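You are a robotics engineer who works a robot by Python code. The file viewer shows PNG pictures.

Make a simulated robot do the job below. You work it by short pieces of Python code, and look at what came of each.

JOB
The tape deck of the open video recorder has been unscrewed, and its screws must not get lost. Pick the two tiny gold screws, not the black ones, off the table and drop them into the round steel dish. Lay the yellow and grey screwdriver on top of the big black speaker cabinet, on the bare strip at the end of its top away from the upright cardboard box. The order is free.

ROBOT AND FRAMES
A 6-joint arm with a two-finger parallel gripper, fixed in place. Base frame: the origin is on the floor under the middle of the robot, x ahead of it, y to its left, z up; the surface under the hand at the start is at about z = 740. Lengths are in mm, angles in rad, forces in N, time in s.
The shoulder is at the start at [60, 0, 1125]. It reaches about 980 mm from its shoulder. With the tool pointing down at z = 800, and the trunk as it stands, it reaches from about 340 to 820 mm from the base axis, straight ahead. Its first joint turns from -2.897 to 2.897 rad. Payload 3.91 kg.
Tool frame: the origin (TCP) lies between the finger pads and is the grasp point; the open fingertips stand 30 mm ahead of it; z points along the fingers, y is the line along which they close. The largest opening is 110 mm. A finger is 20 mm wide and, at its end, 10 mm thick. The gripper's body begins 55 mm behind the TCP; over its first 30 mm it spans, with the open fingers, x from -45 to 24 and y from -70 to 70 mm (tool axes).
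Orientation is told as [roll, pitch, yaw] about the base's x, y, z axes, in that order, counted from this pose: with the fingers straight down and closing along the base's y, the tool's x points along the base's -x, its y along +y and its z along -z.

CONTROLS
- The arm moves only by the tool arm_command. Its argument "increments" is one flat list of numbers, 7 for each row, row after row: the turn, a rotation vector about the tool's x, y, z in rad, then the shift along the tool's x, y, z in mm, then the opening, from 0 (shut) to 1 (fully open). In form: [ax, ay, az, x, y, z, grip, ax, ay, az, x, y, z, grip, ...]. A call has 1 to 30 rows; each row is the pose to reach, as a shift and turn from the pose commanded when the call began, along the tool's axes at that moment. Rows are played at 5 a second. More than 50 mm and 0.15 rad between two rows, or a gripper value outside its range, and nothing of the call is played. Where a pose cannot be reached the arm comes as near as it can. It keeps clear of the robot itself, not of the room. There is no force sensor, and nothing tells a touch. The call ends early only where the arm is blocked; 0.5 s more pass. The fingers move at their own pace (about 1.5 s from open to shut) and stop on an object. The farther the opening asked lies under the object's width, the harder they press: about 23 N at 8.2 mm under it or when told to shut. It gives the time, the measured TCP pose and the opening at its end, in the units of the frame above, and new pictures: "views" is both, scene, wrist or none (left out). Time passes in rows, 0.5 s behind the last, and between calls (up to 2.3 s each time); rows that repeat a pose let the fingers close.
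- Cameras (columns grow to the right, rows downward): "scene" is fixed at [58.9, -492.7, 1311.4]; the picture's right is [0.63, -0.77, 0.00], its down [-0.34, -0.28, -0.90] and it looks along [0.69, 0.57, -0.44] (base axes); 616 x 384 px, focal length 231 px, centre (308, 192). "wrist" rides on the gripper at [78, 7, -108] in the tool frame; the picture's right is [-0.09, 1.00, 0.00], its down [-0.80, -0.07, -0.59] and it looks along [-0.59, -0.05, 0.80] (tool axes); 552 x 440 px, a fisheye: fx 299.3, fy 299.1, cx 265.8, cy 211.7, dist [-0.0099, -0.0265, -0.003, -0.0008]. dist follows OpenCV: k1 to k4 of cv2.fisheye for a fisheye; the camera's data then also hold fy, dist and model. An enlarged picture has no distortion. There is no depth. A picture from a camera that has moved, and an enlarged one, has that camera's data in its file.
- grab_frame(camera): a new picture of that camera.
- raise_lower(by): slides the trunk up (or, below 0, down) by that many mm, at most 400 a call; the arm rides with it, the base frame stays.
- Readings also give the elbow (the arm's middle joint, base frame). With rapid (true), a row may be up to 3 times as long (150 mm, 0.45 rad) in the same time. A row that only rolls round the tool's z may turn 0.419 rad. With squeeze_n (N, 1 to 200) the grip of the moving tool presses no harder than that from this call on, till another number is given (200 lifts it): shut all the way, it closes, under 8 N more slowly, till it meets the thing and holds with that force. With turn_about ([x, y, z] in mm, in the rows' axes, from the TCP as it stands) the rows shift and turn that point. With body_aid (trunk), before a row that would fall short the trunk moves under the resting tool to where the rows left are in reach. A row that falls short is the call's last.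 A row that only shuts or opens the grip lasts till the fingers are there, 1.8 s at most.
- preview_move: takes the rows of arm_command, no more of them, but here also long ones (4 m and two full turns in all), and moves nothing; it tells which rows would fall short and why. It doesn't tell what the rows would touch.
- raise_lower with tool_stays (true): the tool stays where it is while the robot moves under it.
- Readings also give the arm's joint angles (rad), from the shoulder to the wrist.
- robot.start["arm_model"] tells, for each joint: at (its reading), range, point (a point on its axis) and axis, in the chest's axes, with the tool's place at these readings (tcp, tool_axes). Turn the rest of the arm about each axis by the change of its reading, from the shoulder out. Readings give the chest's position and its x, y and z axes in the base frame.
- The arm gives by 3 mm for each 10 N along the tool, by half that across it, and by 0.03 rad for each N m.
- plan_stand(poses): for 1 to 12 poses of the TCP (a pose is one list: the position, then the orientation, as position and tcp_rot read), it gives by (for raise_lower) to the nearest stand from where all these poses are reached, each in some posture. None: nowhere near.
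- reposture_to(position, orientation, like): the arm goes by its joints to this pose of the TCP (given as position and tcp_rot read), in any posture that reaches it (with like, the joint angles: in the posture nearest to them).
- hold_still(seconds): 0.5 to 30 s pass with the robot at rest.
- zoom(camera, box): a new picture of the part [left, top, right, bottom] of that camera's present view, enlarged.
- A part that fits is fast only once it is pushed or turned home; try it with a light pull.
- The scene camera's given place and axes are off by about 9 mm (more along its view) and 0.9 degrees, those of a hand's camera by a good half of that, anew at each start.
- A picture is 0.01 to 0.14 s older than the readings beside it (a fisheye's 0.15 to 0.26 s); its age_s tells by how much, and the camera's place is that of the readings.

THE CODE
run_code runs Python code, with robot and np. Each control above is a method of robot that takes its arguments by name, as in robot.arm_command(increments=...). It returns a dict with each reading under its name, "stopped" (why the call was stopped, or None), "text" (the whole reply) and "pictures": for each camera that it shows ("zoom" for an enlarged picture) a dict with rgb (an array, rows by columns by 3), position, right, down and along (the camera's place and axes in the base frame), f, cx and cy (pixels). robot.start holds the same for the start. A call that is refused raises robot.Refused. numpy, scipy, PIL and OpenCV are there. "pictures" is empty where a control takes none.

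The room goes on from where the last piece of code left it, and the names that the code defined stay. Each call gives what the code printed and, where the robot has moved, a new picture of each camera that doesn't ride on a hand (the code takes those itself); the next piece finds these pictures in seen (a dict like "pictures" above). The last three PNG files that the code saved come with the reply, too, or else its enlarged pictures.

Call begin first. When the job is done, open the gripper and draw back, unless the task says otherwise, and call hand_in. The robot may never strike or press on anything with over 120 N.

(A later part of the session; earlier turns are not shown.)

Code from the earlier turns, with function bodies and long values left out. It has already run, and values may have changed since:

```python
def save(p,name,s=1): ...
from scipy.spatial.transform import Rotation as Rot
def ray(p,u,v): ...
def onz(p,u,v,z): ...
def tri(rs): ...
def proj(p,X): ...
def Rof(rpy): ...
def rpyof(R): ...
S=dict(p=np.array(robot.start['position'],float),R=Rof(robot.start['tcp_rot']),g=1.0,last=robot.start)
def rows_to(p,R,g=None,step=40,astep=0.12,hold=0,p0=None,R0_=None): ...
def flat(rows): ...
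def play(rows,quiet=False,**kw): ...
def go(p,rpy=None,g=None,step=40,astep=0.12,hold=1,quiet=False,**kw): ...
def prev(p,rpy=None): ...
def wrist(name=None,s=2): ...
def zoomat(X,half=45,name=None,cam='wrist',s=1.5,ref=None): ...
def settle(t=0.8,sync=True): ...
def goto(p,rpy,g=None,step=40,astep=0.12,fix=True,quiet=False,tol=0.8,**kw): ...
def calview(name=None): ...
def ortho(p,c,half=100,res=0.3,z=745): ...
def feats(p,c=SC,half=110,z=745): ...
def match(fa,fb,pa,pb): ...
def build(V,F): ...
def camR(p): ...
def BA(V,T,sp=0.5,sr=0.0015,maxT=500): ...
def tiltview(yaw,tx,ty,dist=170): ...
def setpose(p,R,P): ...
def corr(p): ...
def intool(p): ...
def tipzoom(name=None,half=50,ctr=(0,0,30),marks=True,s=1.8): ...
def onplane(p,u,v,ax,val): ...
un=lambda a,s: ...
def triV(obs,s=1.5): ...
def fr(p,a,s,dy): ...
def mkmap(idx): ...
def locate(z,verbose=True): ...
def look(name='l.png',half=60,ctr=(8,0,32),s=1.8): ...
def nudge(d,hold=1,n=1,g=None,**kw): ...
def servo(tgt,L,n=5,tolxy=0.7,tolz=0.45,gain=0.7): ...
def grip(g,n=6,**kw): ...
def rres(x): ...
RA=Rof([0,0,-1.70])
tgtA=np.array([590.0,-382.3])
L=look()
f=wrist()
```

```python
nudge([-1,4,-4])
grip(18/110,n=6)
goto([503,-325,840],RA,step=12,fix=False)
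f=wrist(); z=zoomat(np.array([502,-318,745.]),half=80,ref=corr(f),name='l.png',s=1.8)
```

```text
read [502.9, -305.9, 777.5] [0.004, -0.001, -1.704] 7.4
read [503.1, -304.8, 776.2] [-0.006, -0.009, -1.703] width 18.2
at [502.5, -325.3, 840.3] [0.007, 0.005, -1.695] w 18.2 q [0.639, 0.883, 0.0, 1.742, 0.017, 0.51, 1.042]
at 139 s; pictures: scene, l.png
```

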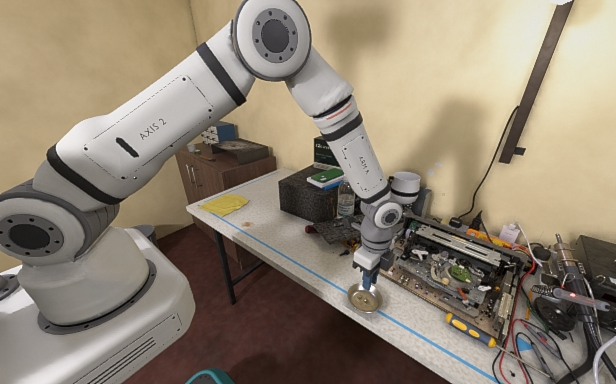

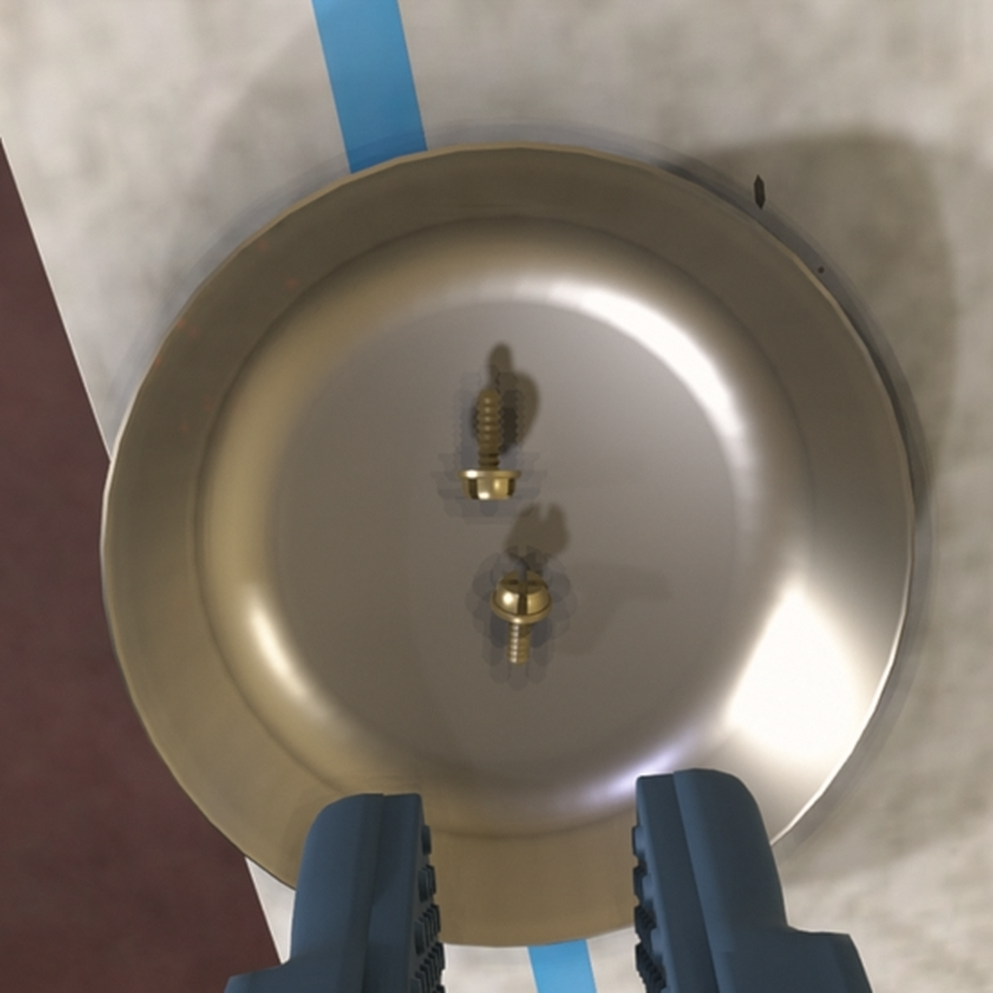

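```python
goto([520,-400,930],[0,0,-1.57],fix=False,g=1.0)
prev([578,-555,775],[0,0,-1.66])
print(robot.plan_stand(poses=[[578,-555,775,0,0,-1.66],[578,-555,950,0,0,-1.66],[760,150,1000,0,0,-1.66],[760,150,900,0,0,-1.66]])['text'])
SD=np.array([578,-585,752.])
W=[]
def view(X,half,name=None,s=1.8):
    f=wrist(); z=corr(zoomat(np.array(X,float),half=half,ref=corr(f),name=name,s=s)); z['full']=corr(f); W.append(z); return z
goto([540,-540,930],[0,0,-1.57],fix=False)
view(SD,120,'s0.png')
goto([560,-560,930],[0,0,0],fix=False)
view(SD,130,'s1.png')
```

```text
at [519.6, -397.5, 928.7] [-0.001, -0.004, -1.571] w 109.5 q [0.714, 0.824, 0.0, 1.531, -0.003, 0.784, 0.859]
every row is in reach
by: None
at [539.5, -540.5, 932.9] [-0.002, 0.003, -1.571] w 109.5 q [0.845, 1.107, 0.0, 0.927, 0.0, 1.108, 0.726]
at [558.5, -562.8, 929.0] [0.001, -0.002, 0.003] w 109.5 q [0.846, 1.234, 0.0, 0.675, 0.002, 1.23, -0.848]
at 147 s; pictures: scene, s0.png, s1.png
```

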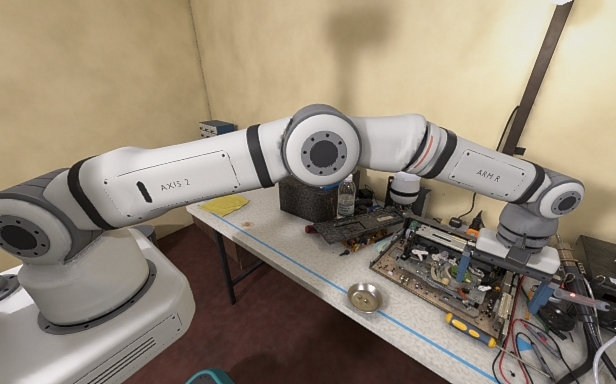

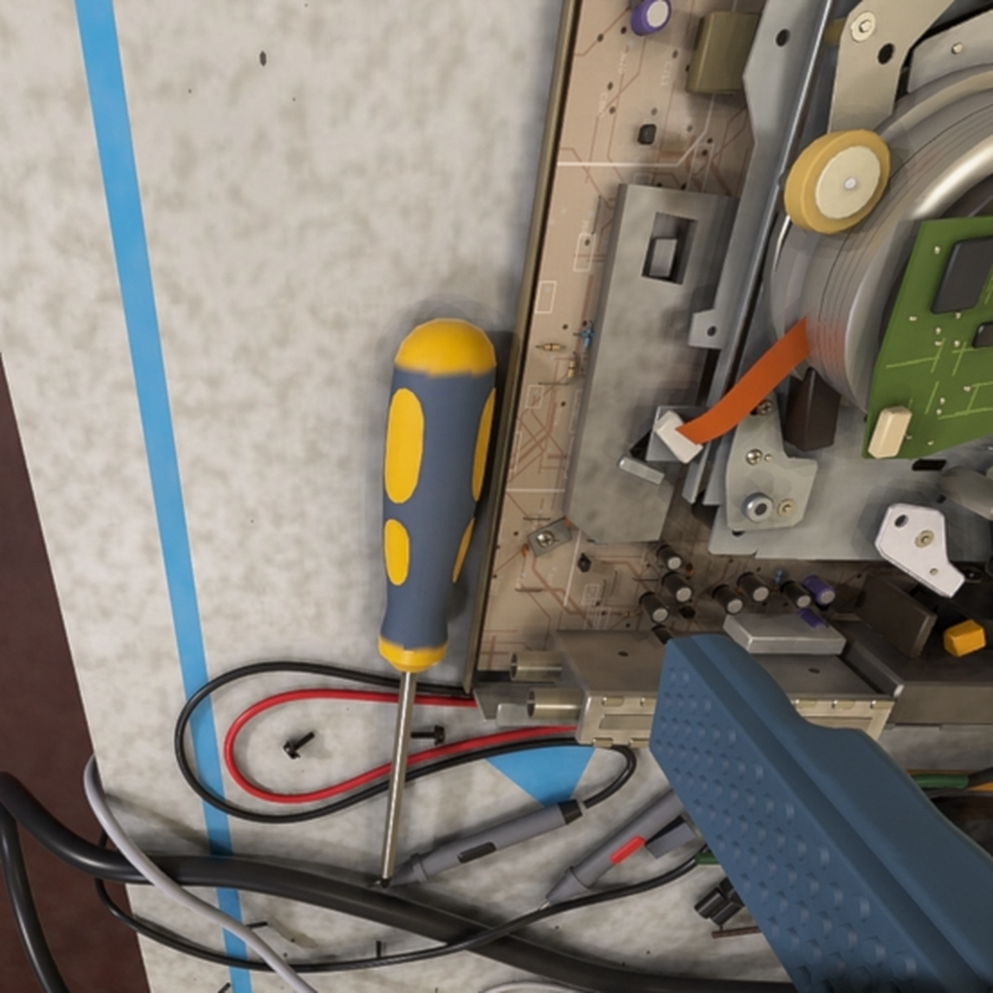

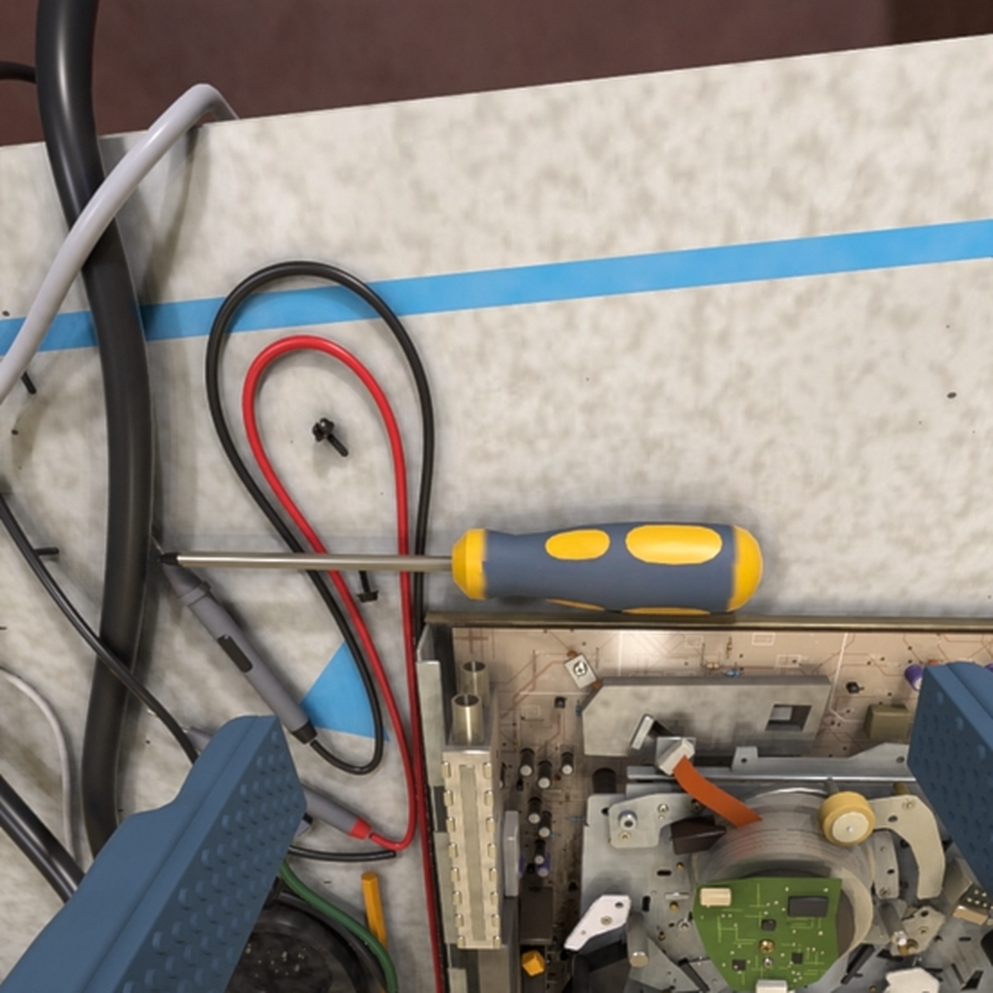

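```python
s0,s1=W[0],W[1]
def t2(a,b,A=None,B_=None): return tri([ray(A or s0,*un(a,1.8)),ray(B_ or s1,*un(b,1.8))])
print('tip',t2((384,886),(160,558)))
print('shaft start',t2((409,671),(452,564)))
print('pcb screw',t2((545,539),(579,668)))
print('corner',t2((467,692),(426,617)))
print('tuner jack',t2((531,704),(466,703)))
print('drum roller',t2((850,183),(846,825)))
print('white plug',t2((678,436),(674,752)))
for a in [(763,568),(725,523),(725,613),(670,522),(670,613),(600,526),(600,609),(540,533),(540,600),(500,531),(500,597),(478,528),(478,600),(452,564)]: print(a,onz(s1,*un(a,1.8),754))
for a in [(392,375),(496,375),(384,450),(490,450),(384,540),(472,540),(380,650),(447,650)]: print(a,onz(s0,*un(a,1.8),754))
for a in [(440,620),(700,624),(980,627)]: print('edge',a,onz(s1,*un(a,1.8),750))
prev([578,-555,950],[0,0,-1.66])
prev([578,-545,775],[0,0,-1.66])
print(robot.plan_stand(poses=[[578,-545,775,0,0,-1.66]])['text'])
print(robot.plan_stand(poses=[[760,150,1000,0,0,-1.66],[760,150,900,0,0,-1.66]])['text'])
```

```text
tip (array([ 564.06, -706.2 ,  752.28]), [0.48157907053346183, 0.4815790705334697])
shaft start (array([ 572.81, -607.95,  757.53]), [0.012324908120888595, 0.01232490812103494])
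pcb screw (array([ 615.79, -568.9 ,  751.89]), [0.24889510847068186, 0.24889510847066476])
corner (array([ 593.78, -621.94,  748.96]), [0.3224514130319189, 0.322451413031809])
tuner jack (array([ 605.85, -604.65,  791.92]), [0.5421395464567691, 0.5421395464566581])
drum roller (array([ 660.19, -480.22,  798.74]), [0.24203626152548957, 0.24203626152525862])
white plug (array([ 644.47, -536.49,  768.89]), [0.3937400623834539, 0.3937400623835323])
(763, 568) [ 583.77 -504.76  754.  ]
(725, 523) [ 567.96 -517.88  754.  ]
(725, 613) [ 598.5  -516.97  754.  ]
(670, 522) [ 566.18 -535.66  754.  ]
(670, 613) [ 596.96 -535.95  754.  ]
(600, 526) [ 565.59 -558.39  754.  ]
(600, 609) [ 593.56 -560.06  754.  ]
(540, 533) [ 566.22 -578.1   754.  ]
(540, 600) [ 588.68 -580.43  754.  ]
(500, 531) [ 564.51 -591.08  754.  ]
(500, 597) [ 586.52 -594.    754.  ]
(478, 528) [ 562.97 -598.12  754.  ]
(478, 600) [ 586.95 -601.69  754.  ]
(452, 564) [ 573.94 -608.55  754.  ]
(392, 375) [ 568.21 -517.65  754.  ]
(496, 375) [ 597.18 -520.08  754.  ]
(384, 450) [ 565.71 -537.51  754.  ]
(490, 450) [ 596.61 -540.09  754.  ]
(384, 540) [ 565.37 -564.16  754.  ]
(472, 540) [ 592.53 -566.41  754.  ]
(380, 650) [ 563.55 -601.21  754.  ]
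(447, 650) [ 585.84 -603.04  754.  ]
edge (440, 620) [ 594.57 -616.79  750.  ]
edge (700, 624) [ 603.51 -525.04  750.  ]
edge (980, 627) [ 612.66 -426.17  750.  ]
every row is in reach
every row is in reach
by: None
by: 0.0
at 147 s; pictures: scene
```

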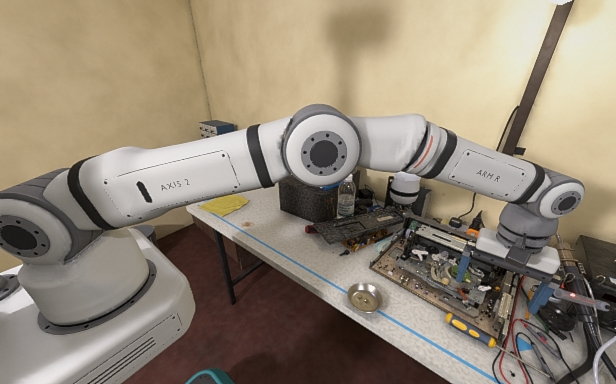

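```python
zt=view([564,-706,752],45,'s0.png',s=1.5)
goto([540,-500,930],[0,0,-1.66],fix=False)
r=robot.raise_lower(by=-110,tool_stays=True); print(r['text']); settle()
goto([570,-540,880],[0,0,-1.66],fix=False)
zt2=view([564,-706,752],45,'s1.png',s=1.5)
s2=view([582,-560,755],90,'s2.png')
```

```text
at [541.4, -500.1, 929.9] [0.002, -0.008, -1.659] w 109.5 q [0.803, 1.019, 0.0, 1.121, -0.005, 0.995, 0.86]
clock: 153.2
position: [541.8, -499.2, 930.8]
tcp_rot: [0.002, -0.008, -1.659]
width: 109.5
joint angles: [0.801, 0.89, 0.0, 1.059, -0.005, 1.185, 0.859]
elbow: [292.9, -241.2, 1235.5]
trunk travel left (down, up): [-440.0, 170.0]
chest position: [0.3, -0.6, 1015.9]
chest axes: [[1.0, 0.0, 0.0], [0.0, 1.0, 0.0], [0.0, 0.0, 1.0]]
at [568.1, -540.1, 879.8] [0.002, 0.005, -1.668] w 109.5 q [0.817, 1.124, 0.0, 0.738, 0.005, 1.281, 0.85]
at 156 s; pictures: scene, s0.png, s1.png, s2.png
```

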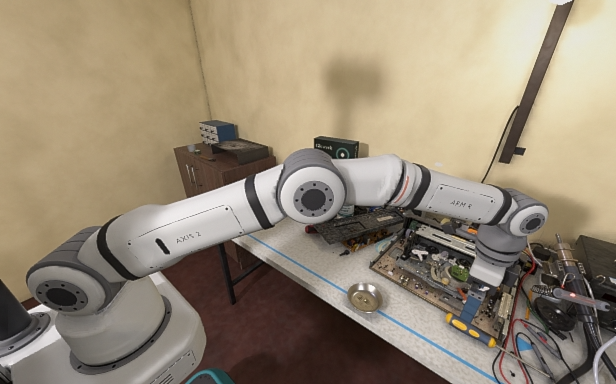

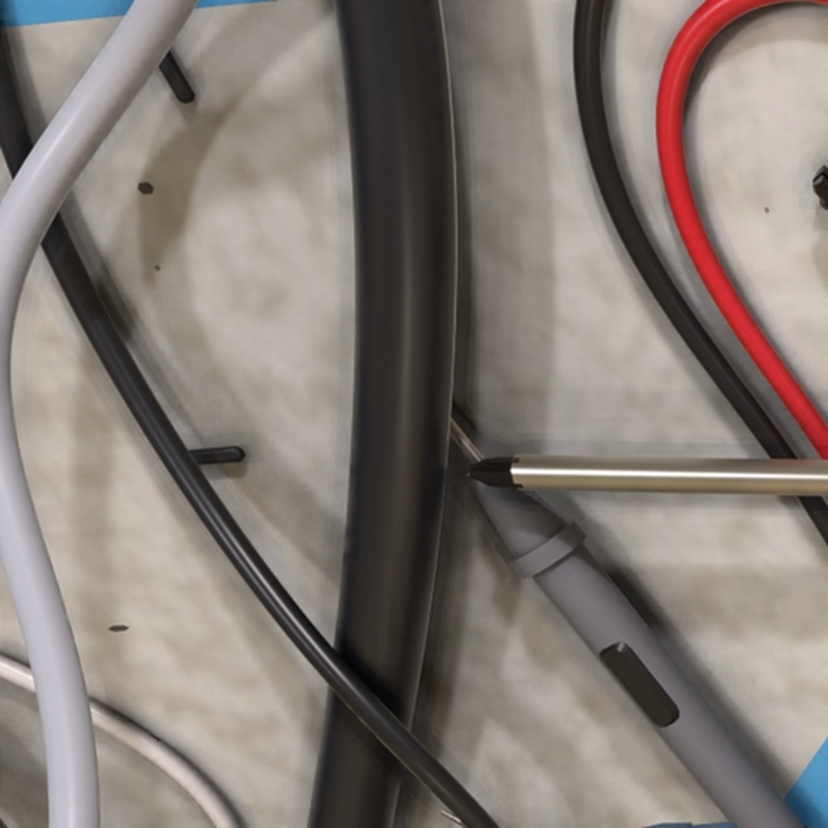

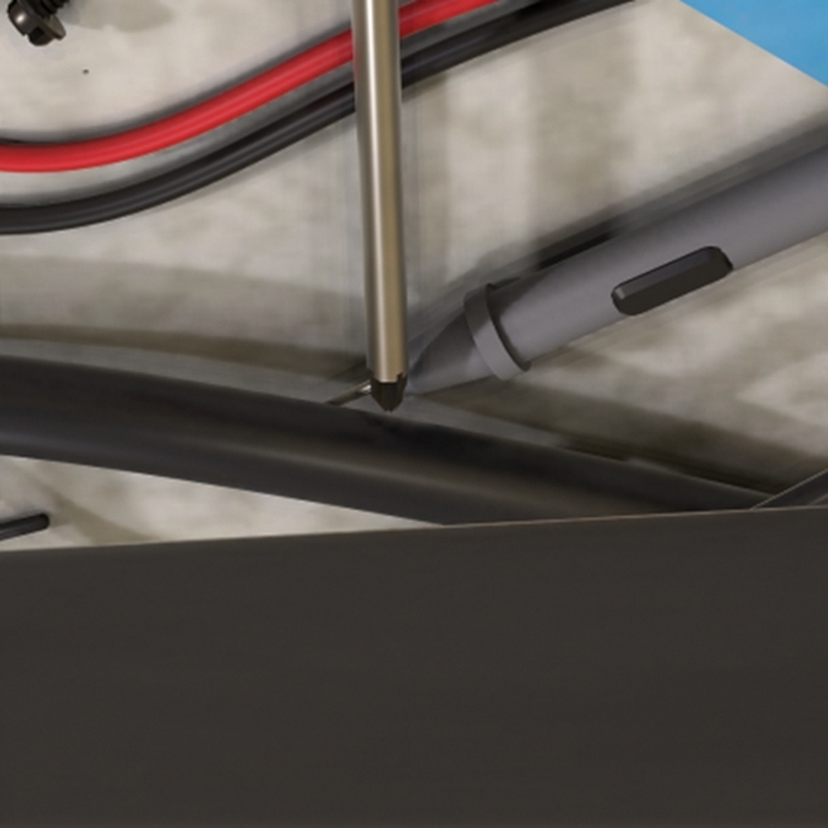

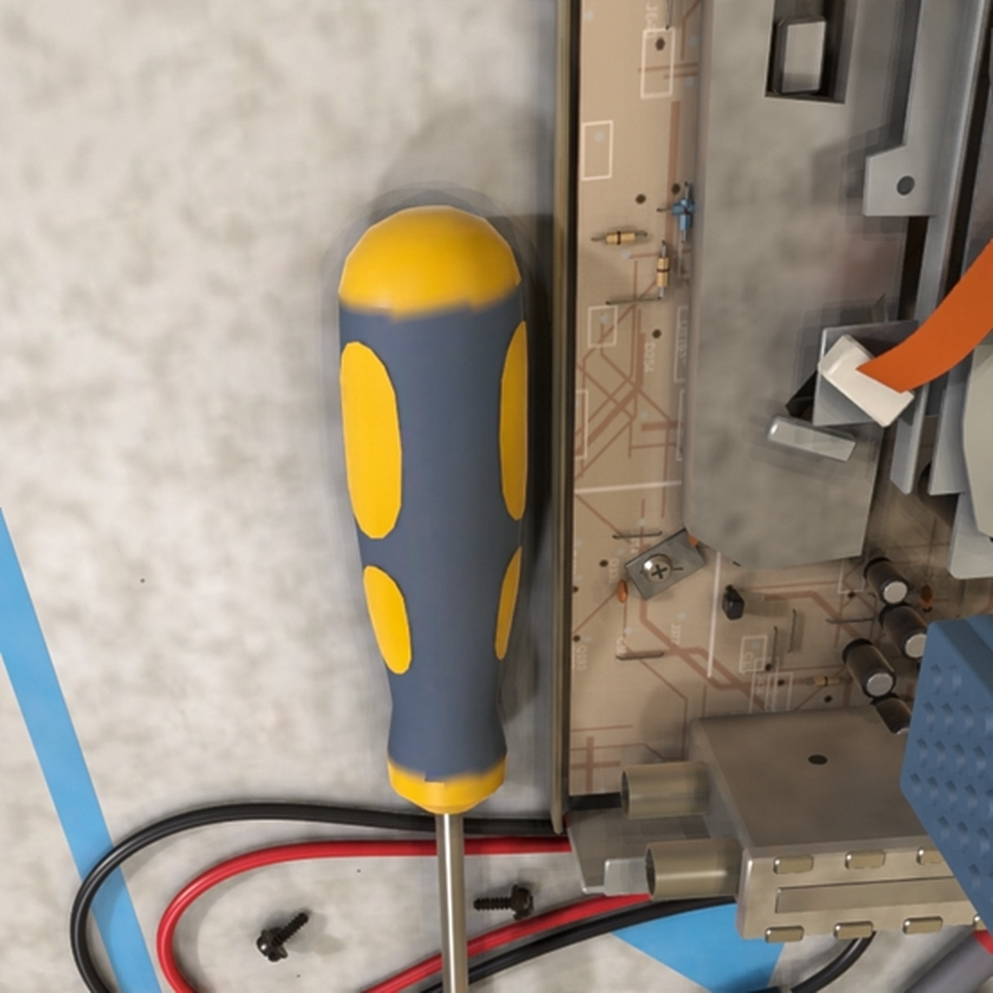

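```python
print('tip',tri([ray(zt,*un((468,472),1.5)),ray(zt2,*un((389,412),1.5))]))
print('tip collar',tri([ray(zt,*un((513,472),1.5)),ray(zt2,*un((387,378),1.5))]))
print('pcb screw',tri([ray(s2,*un((658,570),1.8)),ray(s1,*un((579,668),1.8))]))
for h in (755.5,):
  for a,b in [((339,300),(523,290)),((340,380),(527,380)),((345,480),(526,480)),((358,560),(520,560)),((375,640),(510,640)),((392,710),(499,710)),((388,765),(506,765))]:
    A=onz(s2,*un(a,1.8),h);Bb=onz(s2,*un(b,1.8),h); print((A+Bb)/2,np.linalg.norm(A-Bb))
print('end',onz(s2,*un((432,205),1.8),755.5))
for a in [(556,200),(556,500),(554,800)]: print('edge',onz(s2,*un(a,1.8),749))
for a in [(695,200),(686,520)]: print('shield',onz(s2,*un(a,1.8),755))
goto([540,-480,960],[0,0,-1.66],fix=False)
goto([560,-250,1080],[0,0,-1.2],fix=False)
goto([620,100,1080],[0,0,0],fix=False)
SP=np.array([760,110,880.])
p0=view(SP,150,'p0.png')
goto([720,130,1060],[0,0,-1.57],fix=False)
p1=view(SP,150,'p1.png')
```

```text
tip (array([ 563.1 , -704.5 ,  756.43]), [0.6204083602249942, 0.6204083602251146])
tip collar (array([ 563.56, -697.59,  757.16]), [0.47502973590371433, 0.4750297359038167])
pcb screw (array([ 614.69, -568.65,  753.61]), [0.5652632196327764, 0.5652632196325784])
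[ 581.83 -516.61  755.5 ] 28.037473786900808
[ 580.49 -529.15  755.5 ] 29.519524179204236
[ 578.59 -545.04  755.5 ] 29.80282777195217
[ 577.28 -558.83  755.5 ] 27.625968876075053
[ 575.87 -573.64  755.5 ] 23.87332843357332
[ 574.53 -587.53  755.5 ] 19.554830784768622
[ 573.26 -599.08  755.5 ] 22.147344874319376
end [ 583.74 -504.34  755.5 ]
edge [ 602.47 -508.2   749.  ]
edge [ 598.43 -554.5   749.  ]
edge [ 592.78 -614.61  749.  ]
shield [ 621.92 -510.79  755.  ]
shield [ 619.02 -559.56  755.  ]
at [539.9, -479.0, 961.0] [-0.003, -0.003, -1.658] w 109.5 q [0.784, 0.819, 0.0, 1.112, -0.005, 1.211, 0.876]
at [559.7, -251.9, 1080.0] [0.004, 0.002, -1.201] w 109.5 q [0.468, 0.417, 0.0, 1.473, 0.005, 1.25, 0.731]
at [619.8, 97.5, 1079.6] [0.003, 0.007, 0.003] w 109.5 q [-0.173, 0.443, 0.0, 1.438, 0.003, 1.267, 0.169]
at [719.4, 133.6, 1058.1] [0.005, -0.002, -1.568] w 109.5 q [-0.201, 0.752, 0.0, 0.97, -0.005, 1.415, 1.768]
at 168 s; pictures: scene, p0.png, p1.png
```

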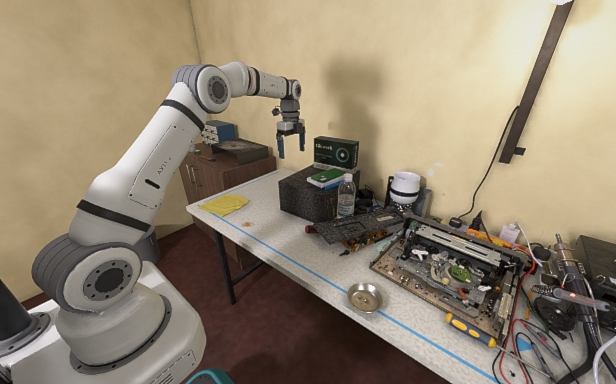

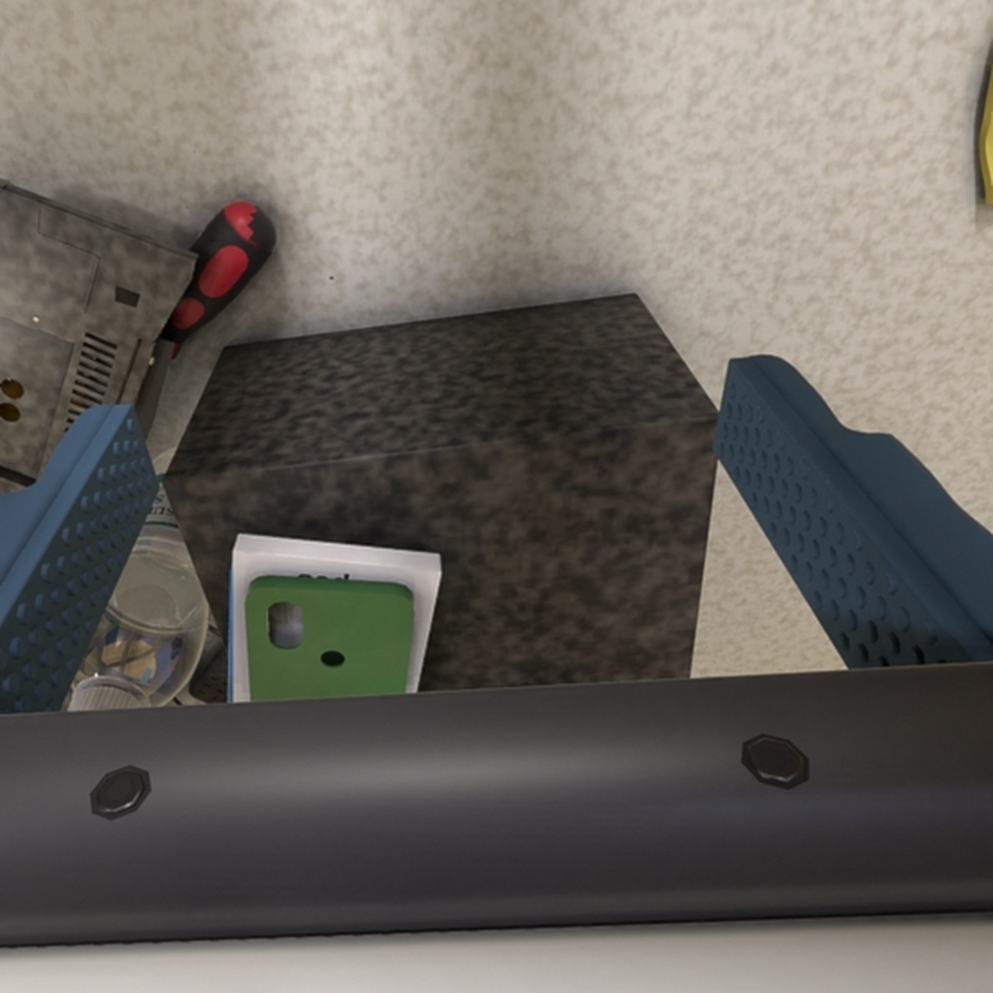

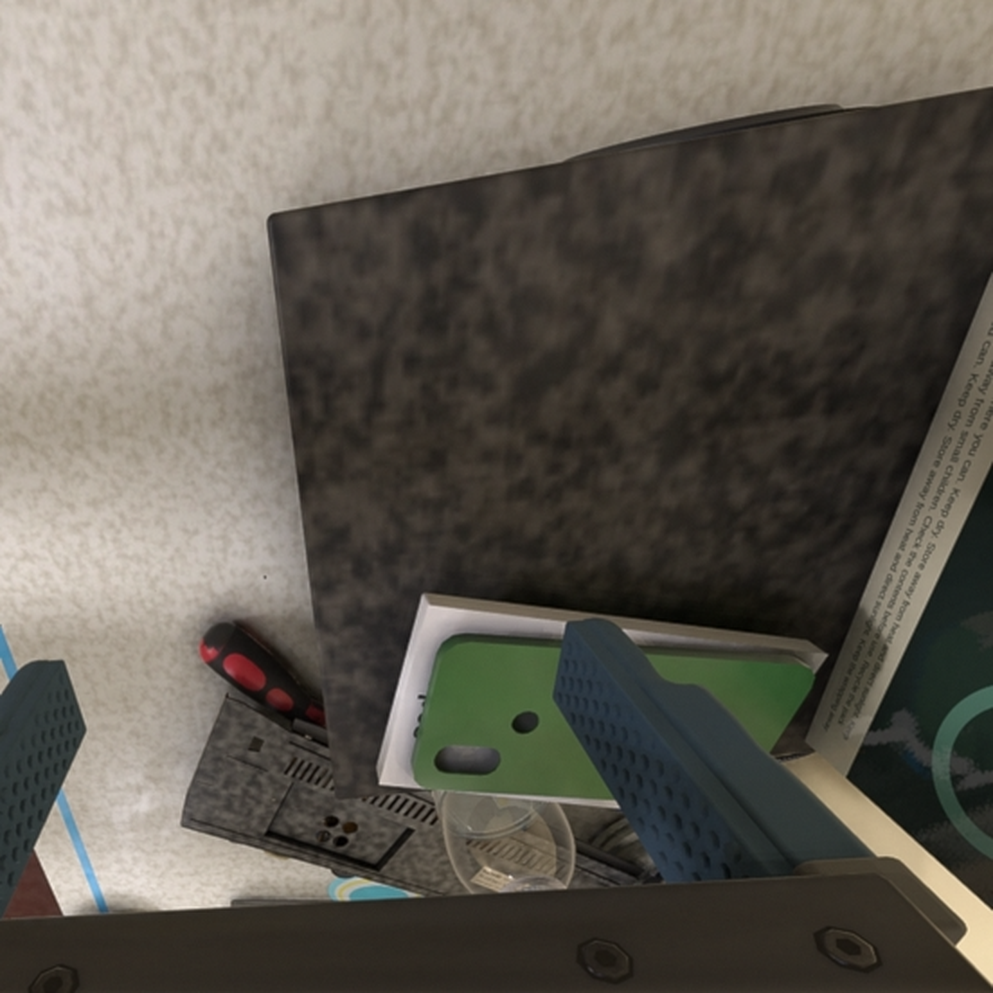

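```python
def t2(a,b,A,B_): return tri([ray(A,*un(a,1.8)),ray(B_,*un(b,1.8))])
print('FR top',t2((166,478),(336,798),p0,p1))
print('FL top',t2((720,414),(268,214),p0,p1))
print('white R top',t2((233,549),(379,785),p0,p1))
print('white L top',t2((441,572),(428,604),p0,p1))
print('white L bot',t2((440,554),(422,593),p0,p1))
print('hole',t2((333,658),(525,722),p0,p1))
print('speck',t2((331,278),(265,577),p0,p1))
print('bot',onz(p0,*un((224,347),1.8),740.3),onz(p0,*un((637,293),1.8),740.3))
goto([700,60,1040],[0,0,-1.57],fix=False)
p2=view(SP,150,'p2.png')
```

```text
FR top (array([727.41, -24.27, 889.71]), [0.07815642496430482, 0.07815642496426513])
FL top (array([715.61, 223.8 , 887.53]), [1.3593018793680616, 1.3593018793682643])
white R top (array([747.65,   7.83, 919.57]), [0.11715272207399763, 0.11715272207397526])
white L top (array([767.45,  98.55, 919.6 ]), [1.025228345531923, 1.0252283455320856])
white L bot (array([766.93,  98.44, 907.72]), [0.8022794014773242, 0.802279401477292])
hole (array([810.22,  44.23, 927.5 ]), [0.5277345253335888, 0.5277345253335854])
speck (array([691.62,  45.84, 739.96]), [1.0232238457884857, 1.0232238457885041])
bot [729.05 -26.43 740.3 ] [716.06 222.98 740.3 ]
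at [701.3, 56.8, 1040.3] [-0.003, 0.0, -1.576] w 109.5 q [-0.089, 0.668, 0.0, 1.169, 0.002, 1.304, 1.663]
at 170 s; pictures: scene, p2.png
```

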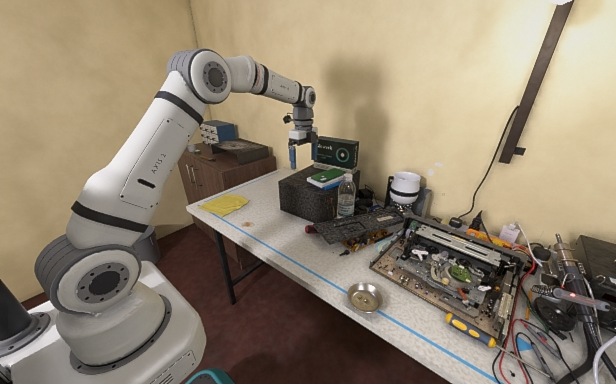

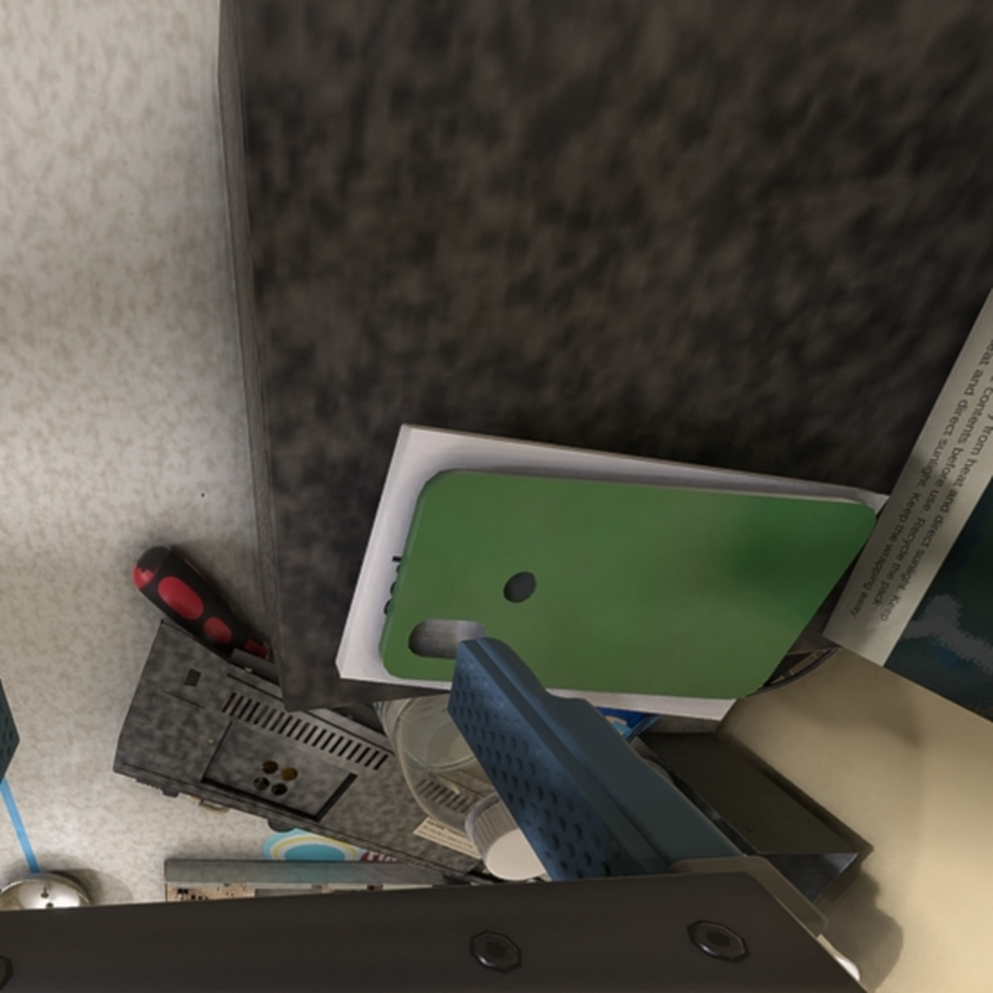

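```python
goto([600,-100,1080],[0,0,-1.6],fix=False,g=44/110)
goto([540,-440,960],[0,0,-1.673],fix=False)
ax=np.array([np.sin(0.1025),np.cos(0.1025),0]); TH=np.radians(12)
RS=Rot.from_rotvec(-TH*ax).as_matrix()@Rof([0,0,-np.pi/2-0.1025]); C=np.array([579,-546,755.8]); zt_=RS[:,2]; print(RS)
G=C+(6.5-30)*zt_; print(G)
prev(G,RS)
goto(G-70*zt_,RS,fix=False,step=25)
def sdlook(name='l.png',half=110):
    f=wrist(); z=zoomat(np.array([0.,0,35]),half=half,ref=intool(f),name=name,s=1.8); return z
za=sdlook()
```

```text
at [600.8, -100.1, 1079.0] [0.002, -0.002, -1.596] w 73.8 q [0.182, 0.389, 0.0, 1.517, -0.002, 1.232, 1.415]
!! clock: 175.2
position: [536.7, -437.8, 965.0]
tcp_rot: [0.004, 0.004, -1.671]
width: 43.6
joint angles: [0.745, 0.73, 0.0, 1.269, 0.007, 1.143, 0.922]
elbow: [277.0, -198.7, 1289.6]
joints allow a turn about the tool's z of: [2.094, -3.84]
trunk travel left (down, up): [-440.0, 170.0]
chest position: [0.3, -0.3, 1015.9]
chest axes: [[1.0, 0.0, -0.0001], [0.0, 1.0, -0.0003], [0.0001, 0.0003, 1.0]]
Traceback (most recent call last):
  File "code37", line 3, in <module>
    goto([540,-440,960],[0,0,-1.673],fix=False)
    ~~~~^^^^^^^^^^^^^^^^^^^^^^^^^^^^^^^^^^^^^^^
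  File "code9", line 8, in goto
    go(p,R,g,step,astep,hold=1,quiet=True,**kw); r=settle()
    ~~^^^^^^^^^^^^^^^^^^^^^^^^^^^^^^^^^^^^^^^^^
  File "code4", line 32, in go
    return play(rows_to(p,R,g,step,astep,hold),quiet=quiet,**kw)
  File "code4", line 27, in play
    print('!!',r['text']); raise RuntimeError('stopped or short')
                           ^^^^^^^^^^^^^^^^^^^^^^^^^^^^^^^^^^^^^^
RuntimeError: stopped or short
at 175 s; pictures: scene
```

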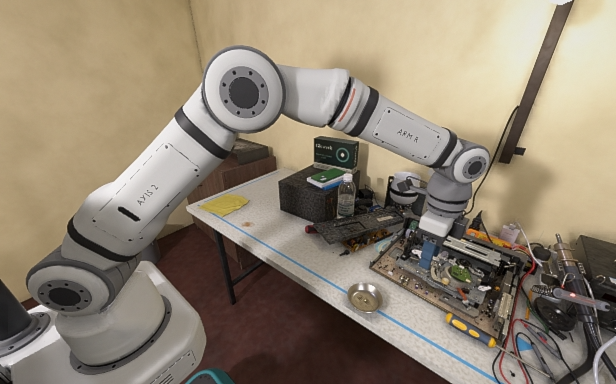

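```python
settle()
def play(rows,quiet=False,**kw):
    for i in range(0,len(rows),30):
        ch=rows[i:i+30]; dist=np.linalg.norm(ch[-1][0]-S['p'])
        r=robot.arm_command(increments=flat(ch),**kw)
        S['p'],S['R'],S['g']=ch[-1][0].copy(),ch[-1][1].copy(),ch[-1][2]; S['last']=r
        e=np.array(r['position'])-S['p']
        if r['stopped'] or np.linalg.norm(e)>6+0.012*dist:
            print('!!',r['text']); raise RuntimeError('stopped or short')
    if not quiet: print('pos',r['position'],r['tcp_rot'],'w',r['width'],'err',e)
    return r
ax=np.array([np.sin(0.1025),np.cos(0.1025),0]); TH=np.radians(12)
RS=Rot.from_rotvec(-TH*ax).as_matrix()@Rof([0,0,-np.pi/2-0.1025]); C=np.array([579,-546,755.8]); zt_=RS[:,2]; print(RS)
G=C+(6.5-30)*zt_; print(G)
prev(G,RS)
goto(G-70*zt_,RS,fix=False,step=25)
def sdlook(name='l.png',half=110):
    f=wrist(); z=zoomat(np.array([0.,0,35]),half=half,ref=intool(f),name=name,s=1.8); return z
za=sdlook()
```

```text
[[ 0.1   0.97  0.21]
 [ 0.99 -0.1  -0.02]
 [-0.    0.21 -0.98]]
[ 574.14 -545.5   778.79]
every row is in reach
at [557.3, -543.7, 844.8] [0.203, -0.005, -1.673] w 43.6 q [0.867, 1.03, 0.0, 1.037, 0.171, 0.932, 0.712]
at 179 s; pictures: scene, l.png
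```

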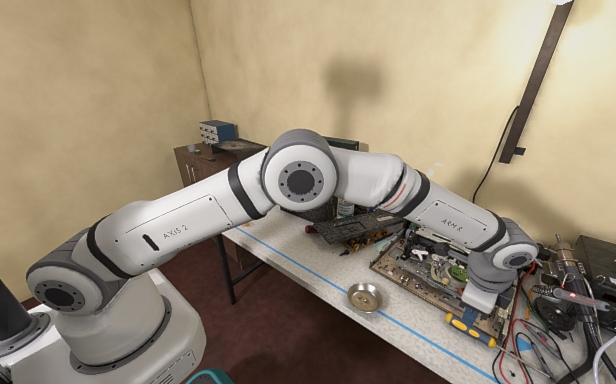

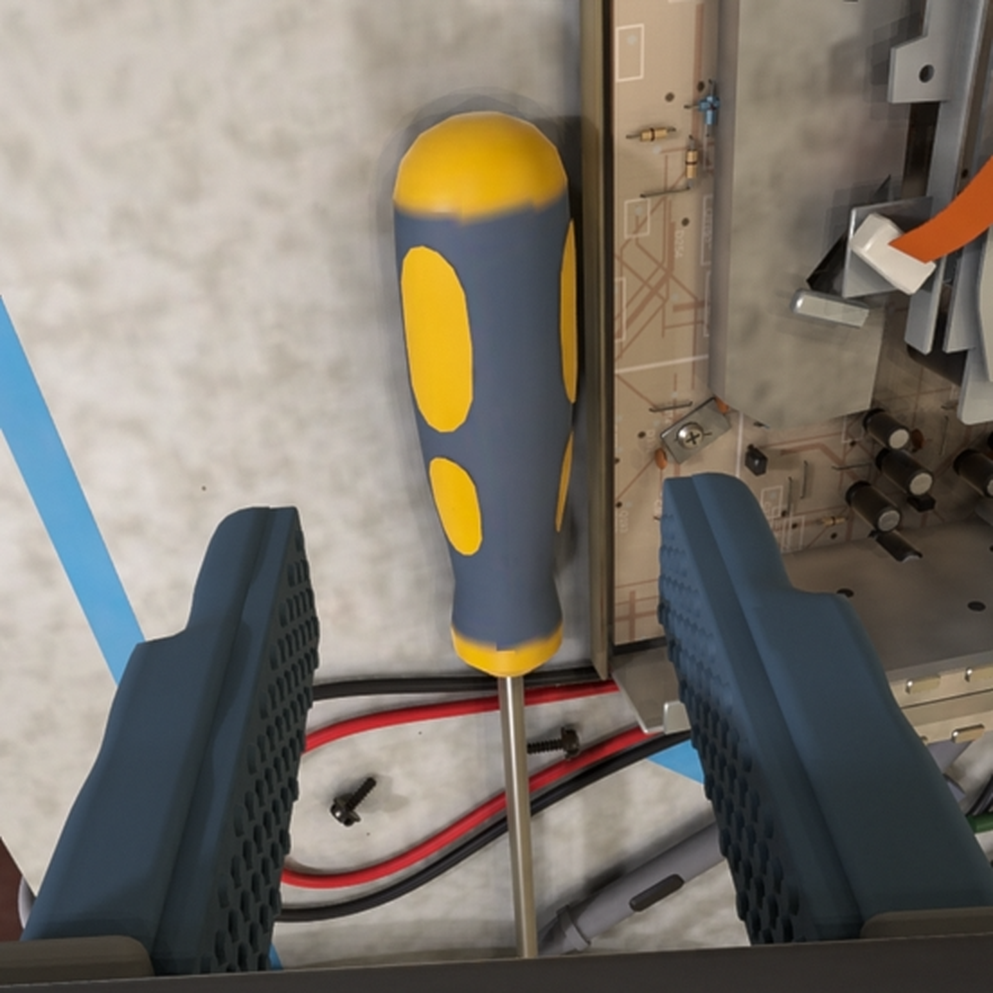

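```python
def sil(z,pairs,zt,s=1.8):
    for a,b in pairs:
        A=onplane(intool(z),*un(a,s),2,zt);Bb=onplane(intool(z),*un(b,s),2,zt); print((A+Bb)/2,round(np.linalg.norm(A-Bb),1))
Ct=S['R'].T@(C-S['p']); print('expected',Ct)
sil(za,[((393,205),(568,195)),((398,300),(577,290)),((409,390),(577,380)),((452,625),(562,620))],Ct[2])
print('end',onplane(intool(za),*un((478,111),1.8),2,Ct[2]))
goto(G-22*zt_,RS,fix=False,step=12)
zb=sdlook()
Ct=S['R'].T@(C-S['p']); print('expected',Ct)
```

```text
expected [ 0.37  3.43 91.57]
[28.98  2.99 91.57] 27.7
[14.01  3.17 91.57] 29.7
[-1.56  3.17 91.57] 29.2
[-50.86   3.07  91.57] 21.9
end [41.75  3.49 91.57]
at [573.0, -543.9, 799.6] [0.209, 0.002, -1.674] w 43.6 q [0.855, 1.124, 0.0, 0.972, 0.183, 0.901, 0.716]
expected [-1.56 -3.04 44.13]
at 181 s; pictures: scene, l.png
```

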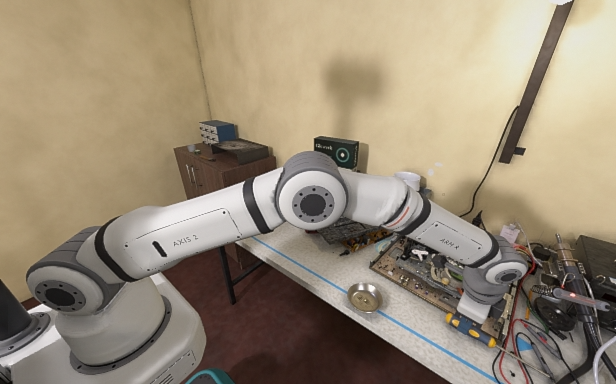

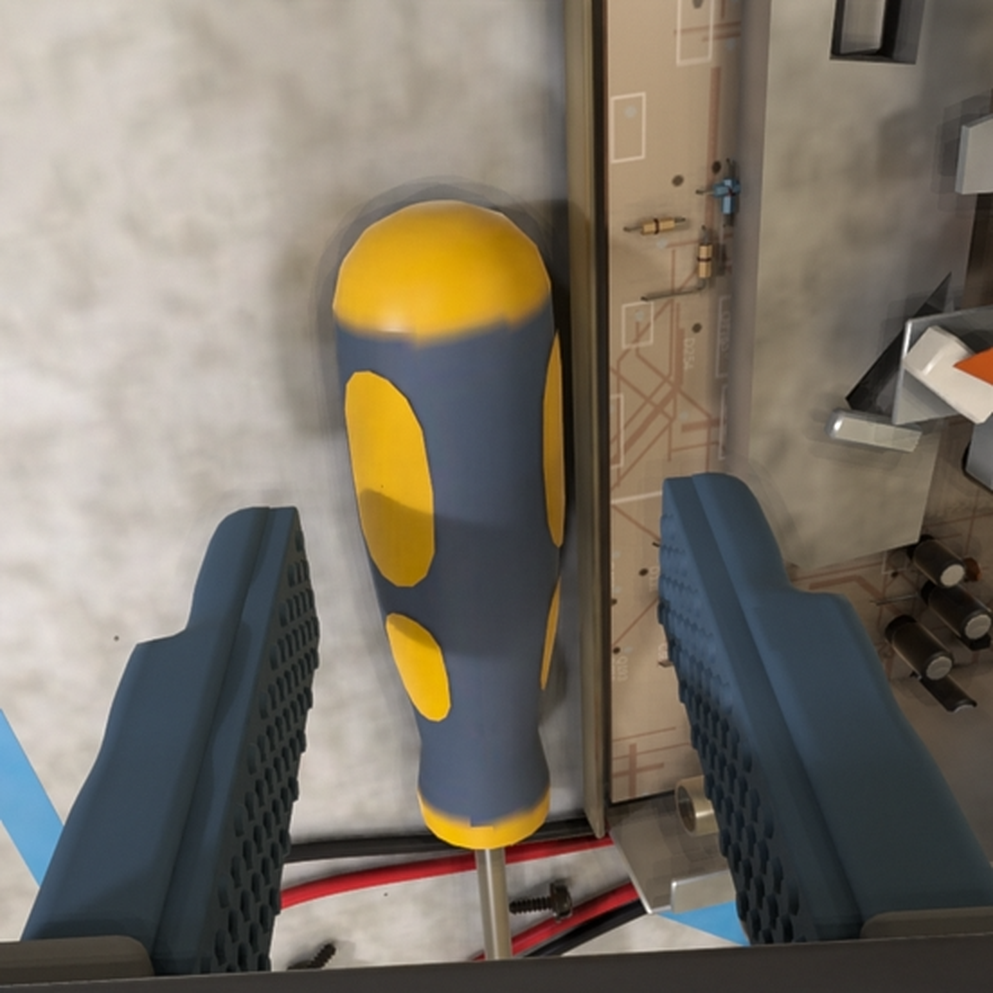

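```python
sil(zb,[((333,310),(553,295)),((345,430),(565,415)),((362,540),(564,530)),((418,795),(551,788))],Ct[2])
nudge(G-10*zt_-S['p'],n=3)
print(S['R'].T@(C-S['p']))
nudge(G-0.5*zt_-S['p'],n=3)
Ct=S['R'].T@(C-S['p']); print('expected',Ct)
zc=sdlook()
```

```text
[28.5  -2.91 44.13] 27.8
[12.42 -2.67 44.13] 29.6
[-4.66 -2.85 44.13] 28.9
[-53.43  -2.85  44.13] 22.4
read [572.7, -545.8, 789.0] [0.209, 0.002, -1.674] 43.6
[ 0.38 -0.74 33.78]
read [574.7, -545.3, 779.2] [0.209, 0.002, -1.674] 43.6
expected [-0.3  -0.6  23.79]
at 184 s; pictures: scene, l.png
```

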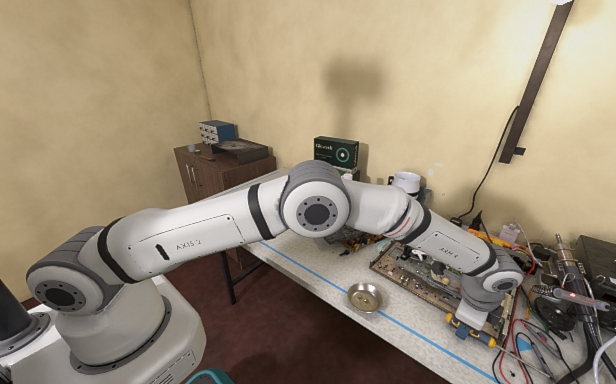

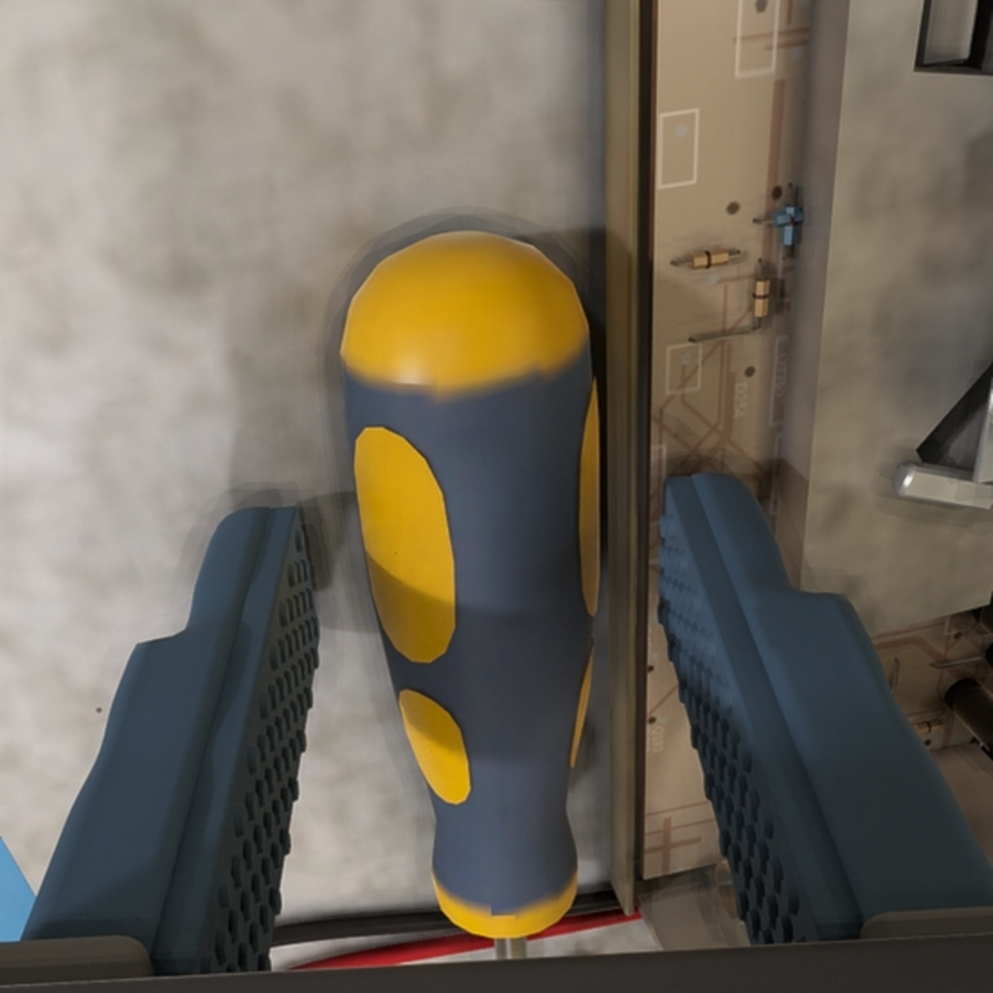

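```python
grip(0,n=8,squeeze_n=20)
Pgrasp=S['p'].copy(); Rgrasp=S['R'].copy()
zd=sdlook('l0.png')
nudge([-2,2,15],n=4)
nudge([-4,3,25],n=4)
ze=sdlook()
r=robot.zoom(camera='scene',box=[420,270,560,384]); save(r['pictures']['zoom'],'z.png',1.5)
```

```text
read [573.7, -546.1, 779.8] [0.209, 0.002, -1.674] width 27.5
read [571.3, -543.3, 793.6] [0.209, 0.002, -1.674] 26.7
read [567.1, -540.3, 817.9] [0.209, 0.002, -1.674] 26.7
at 192 s; pictures: scene, l0.png, l.png, z.png
```

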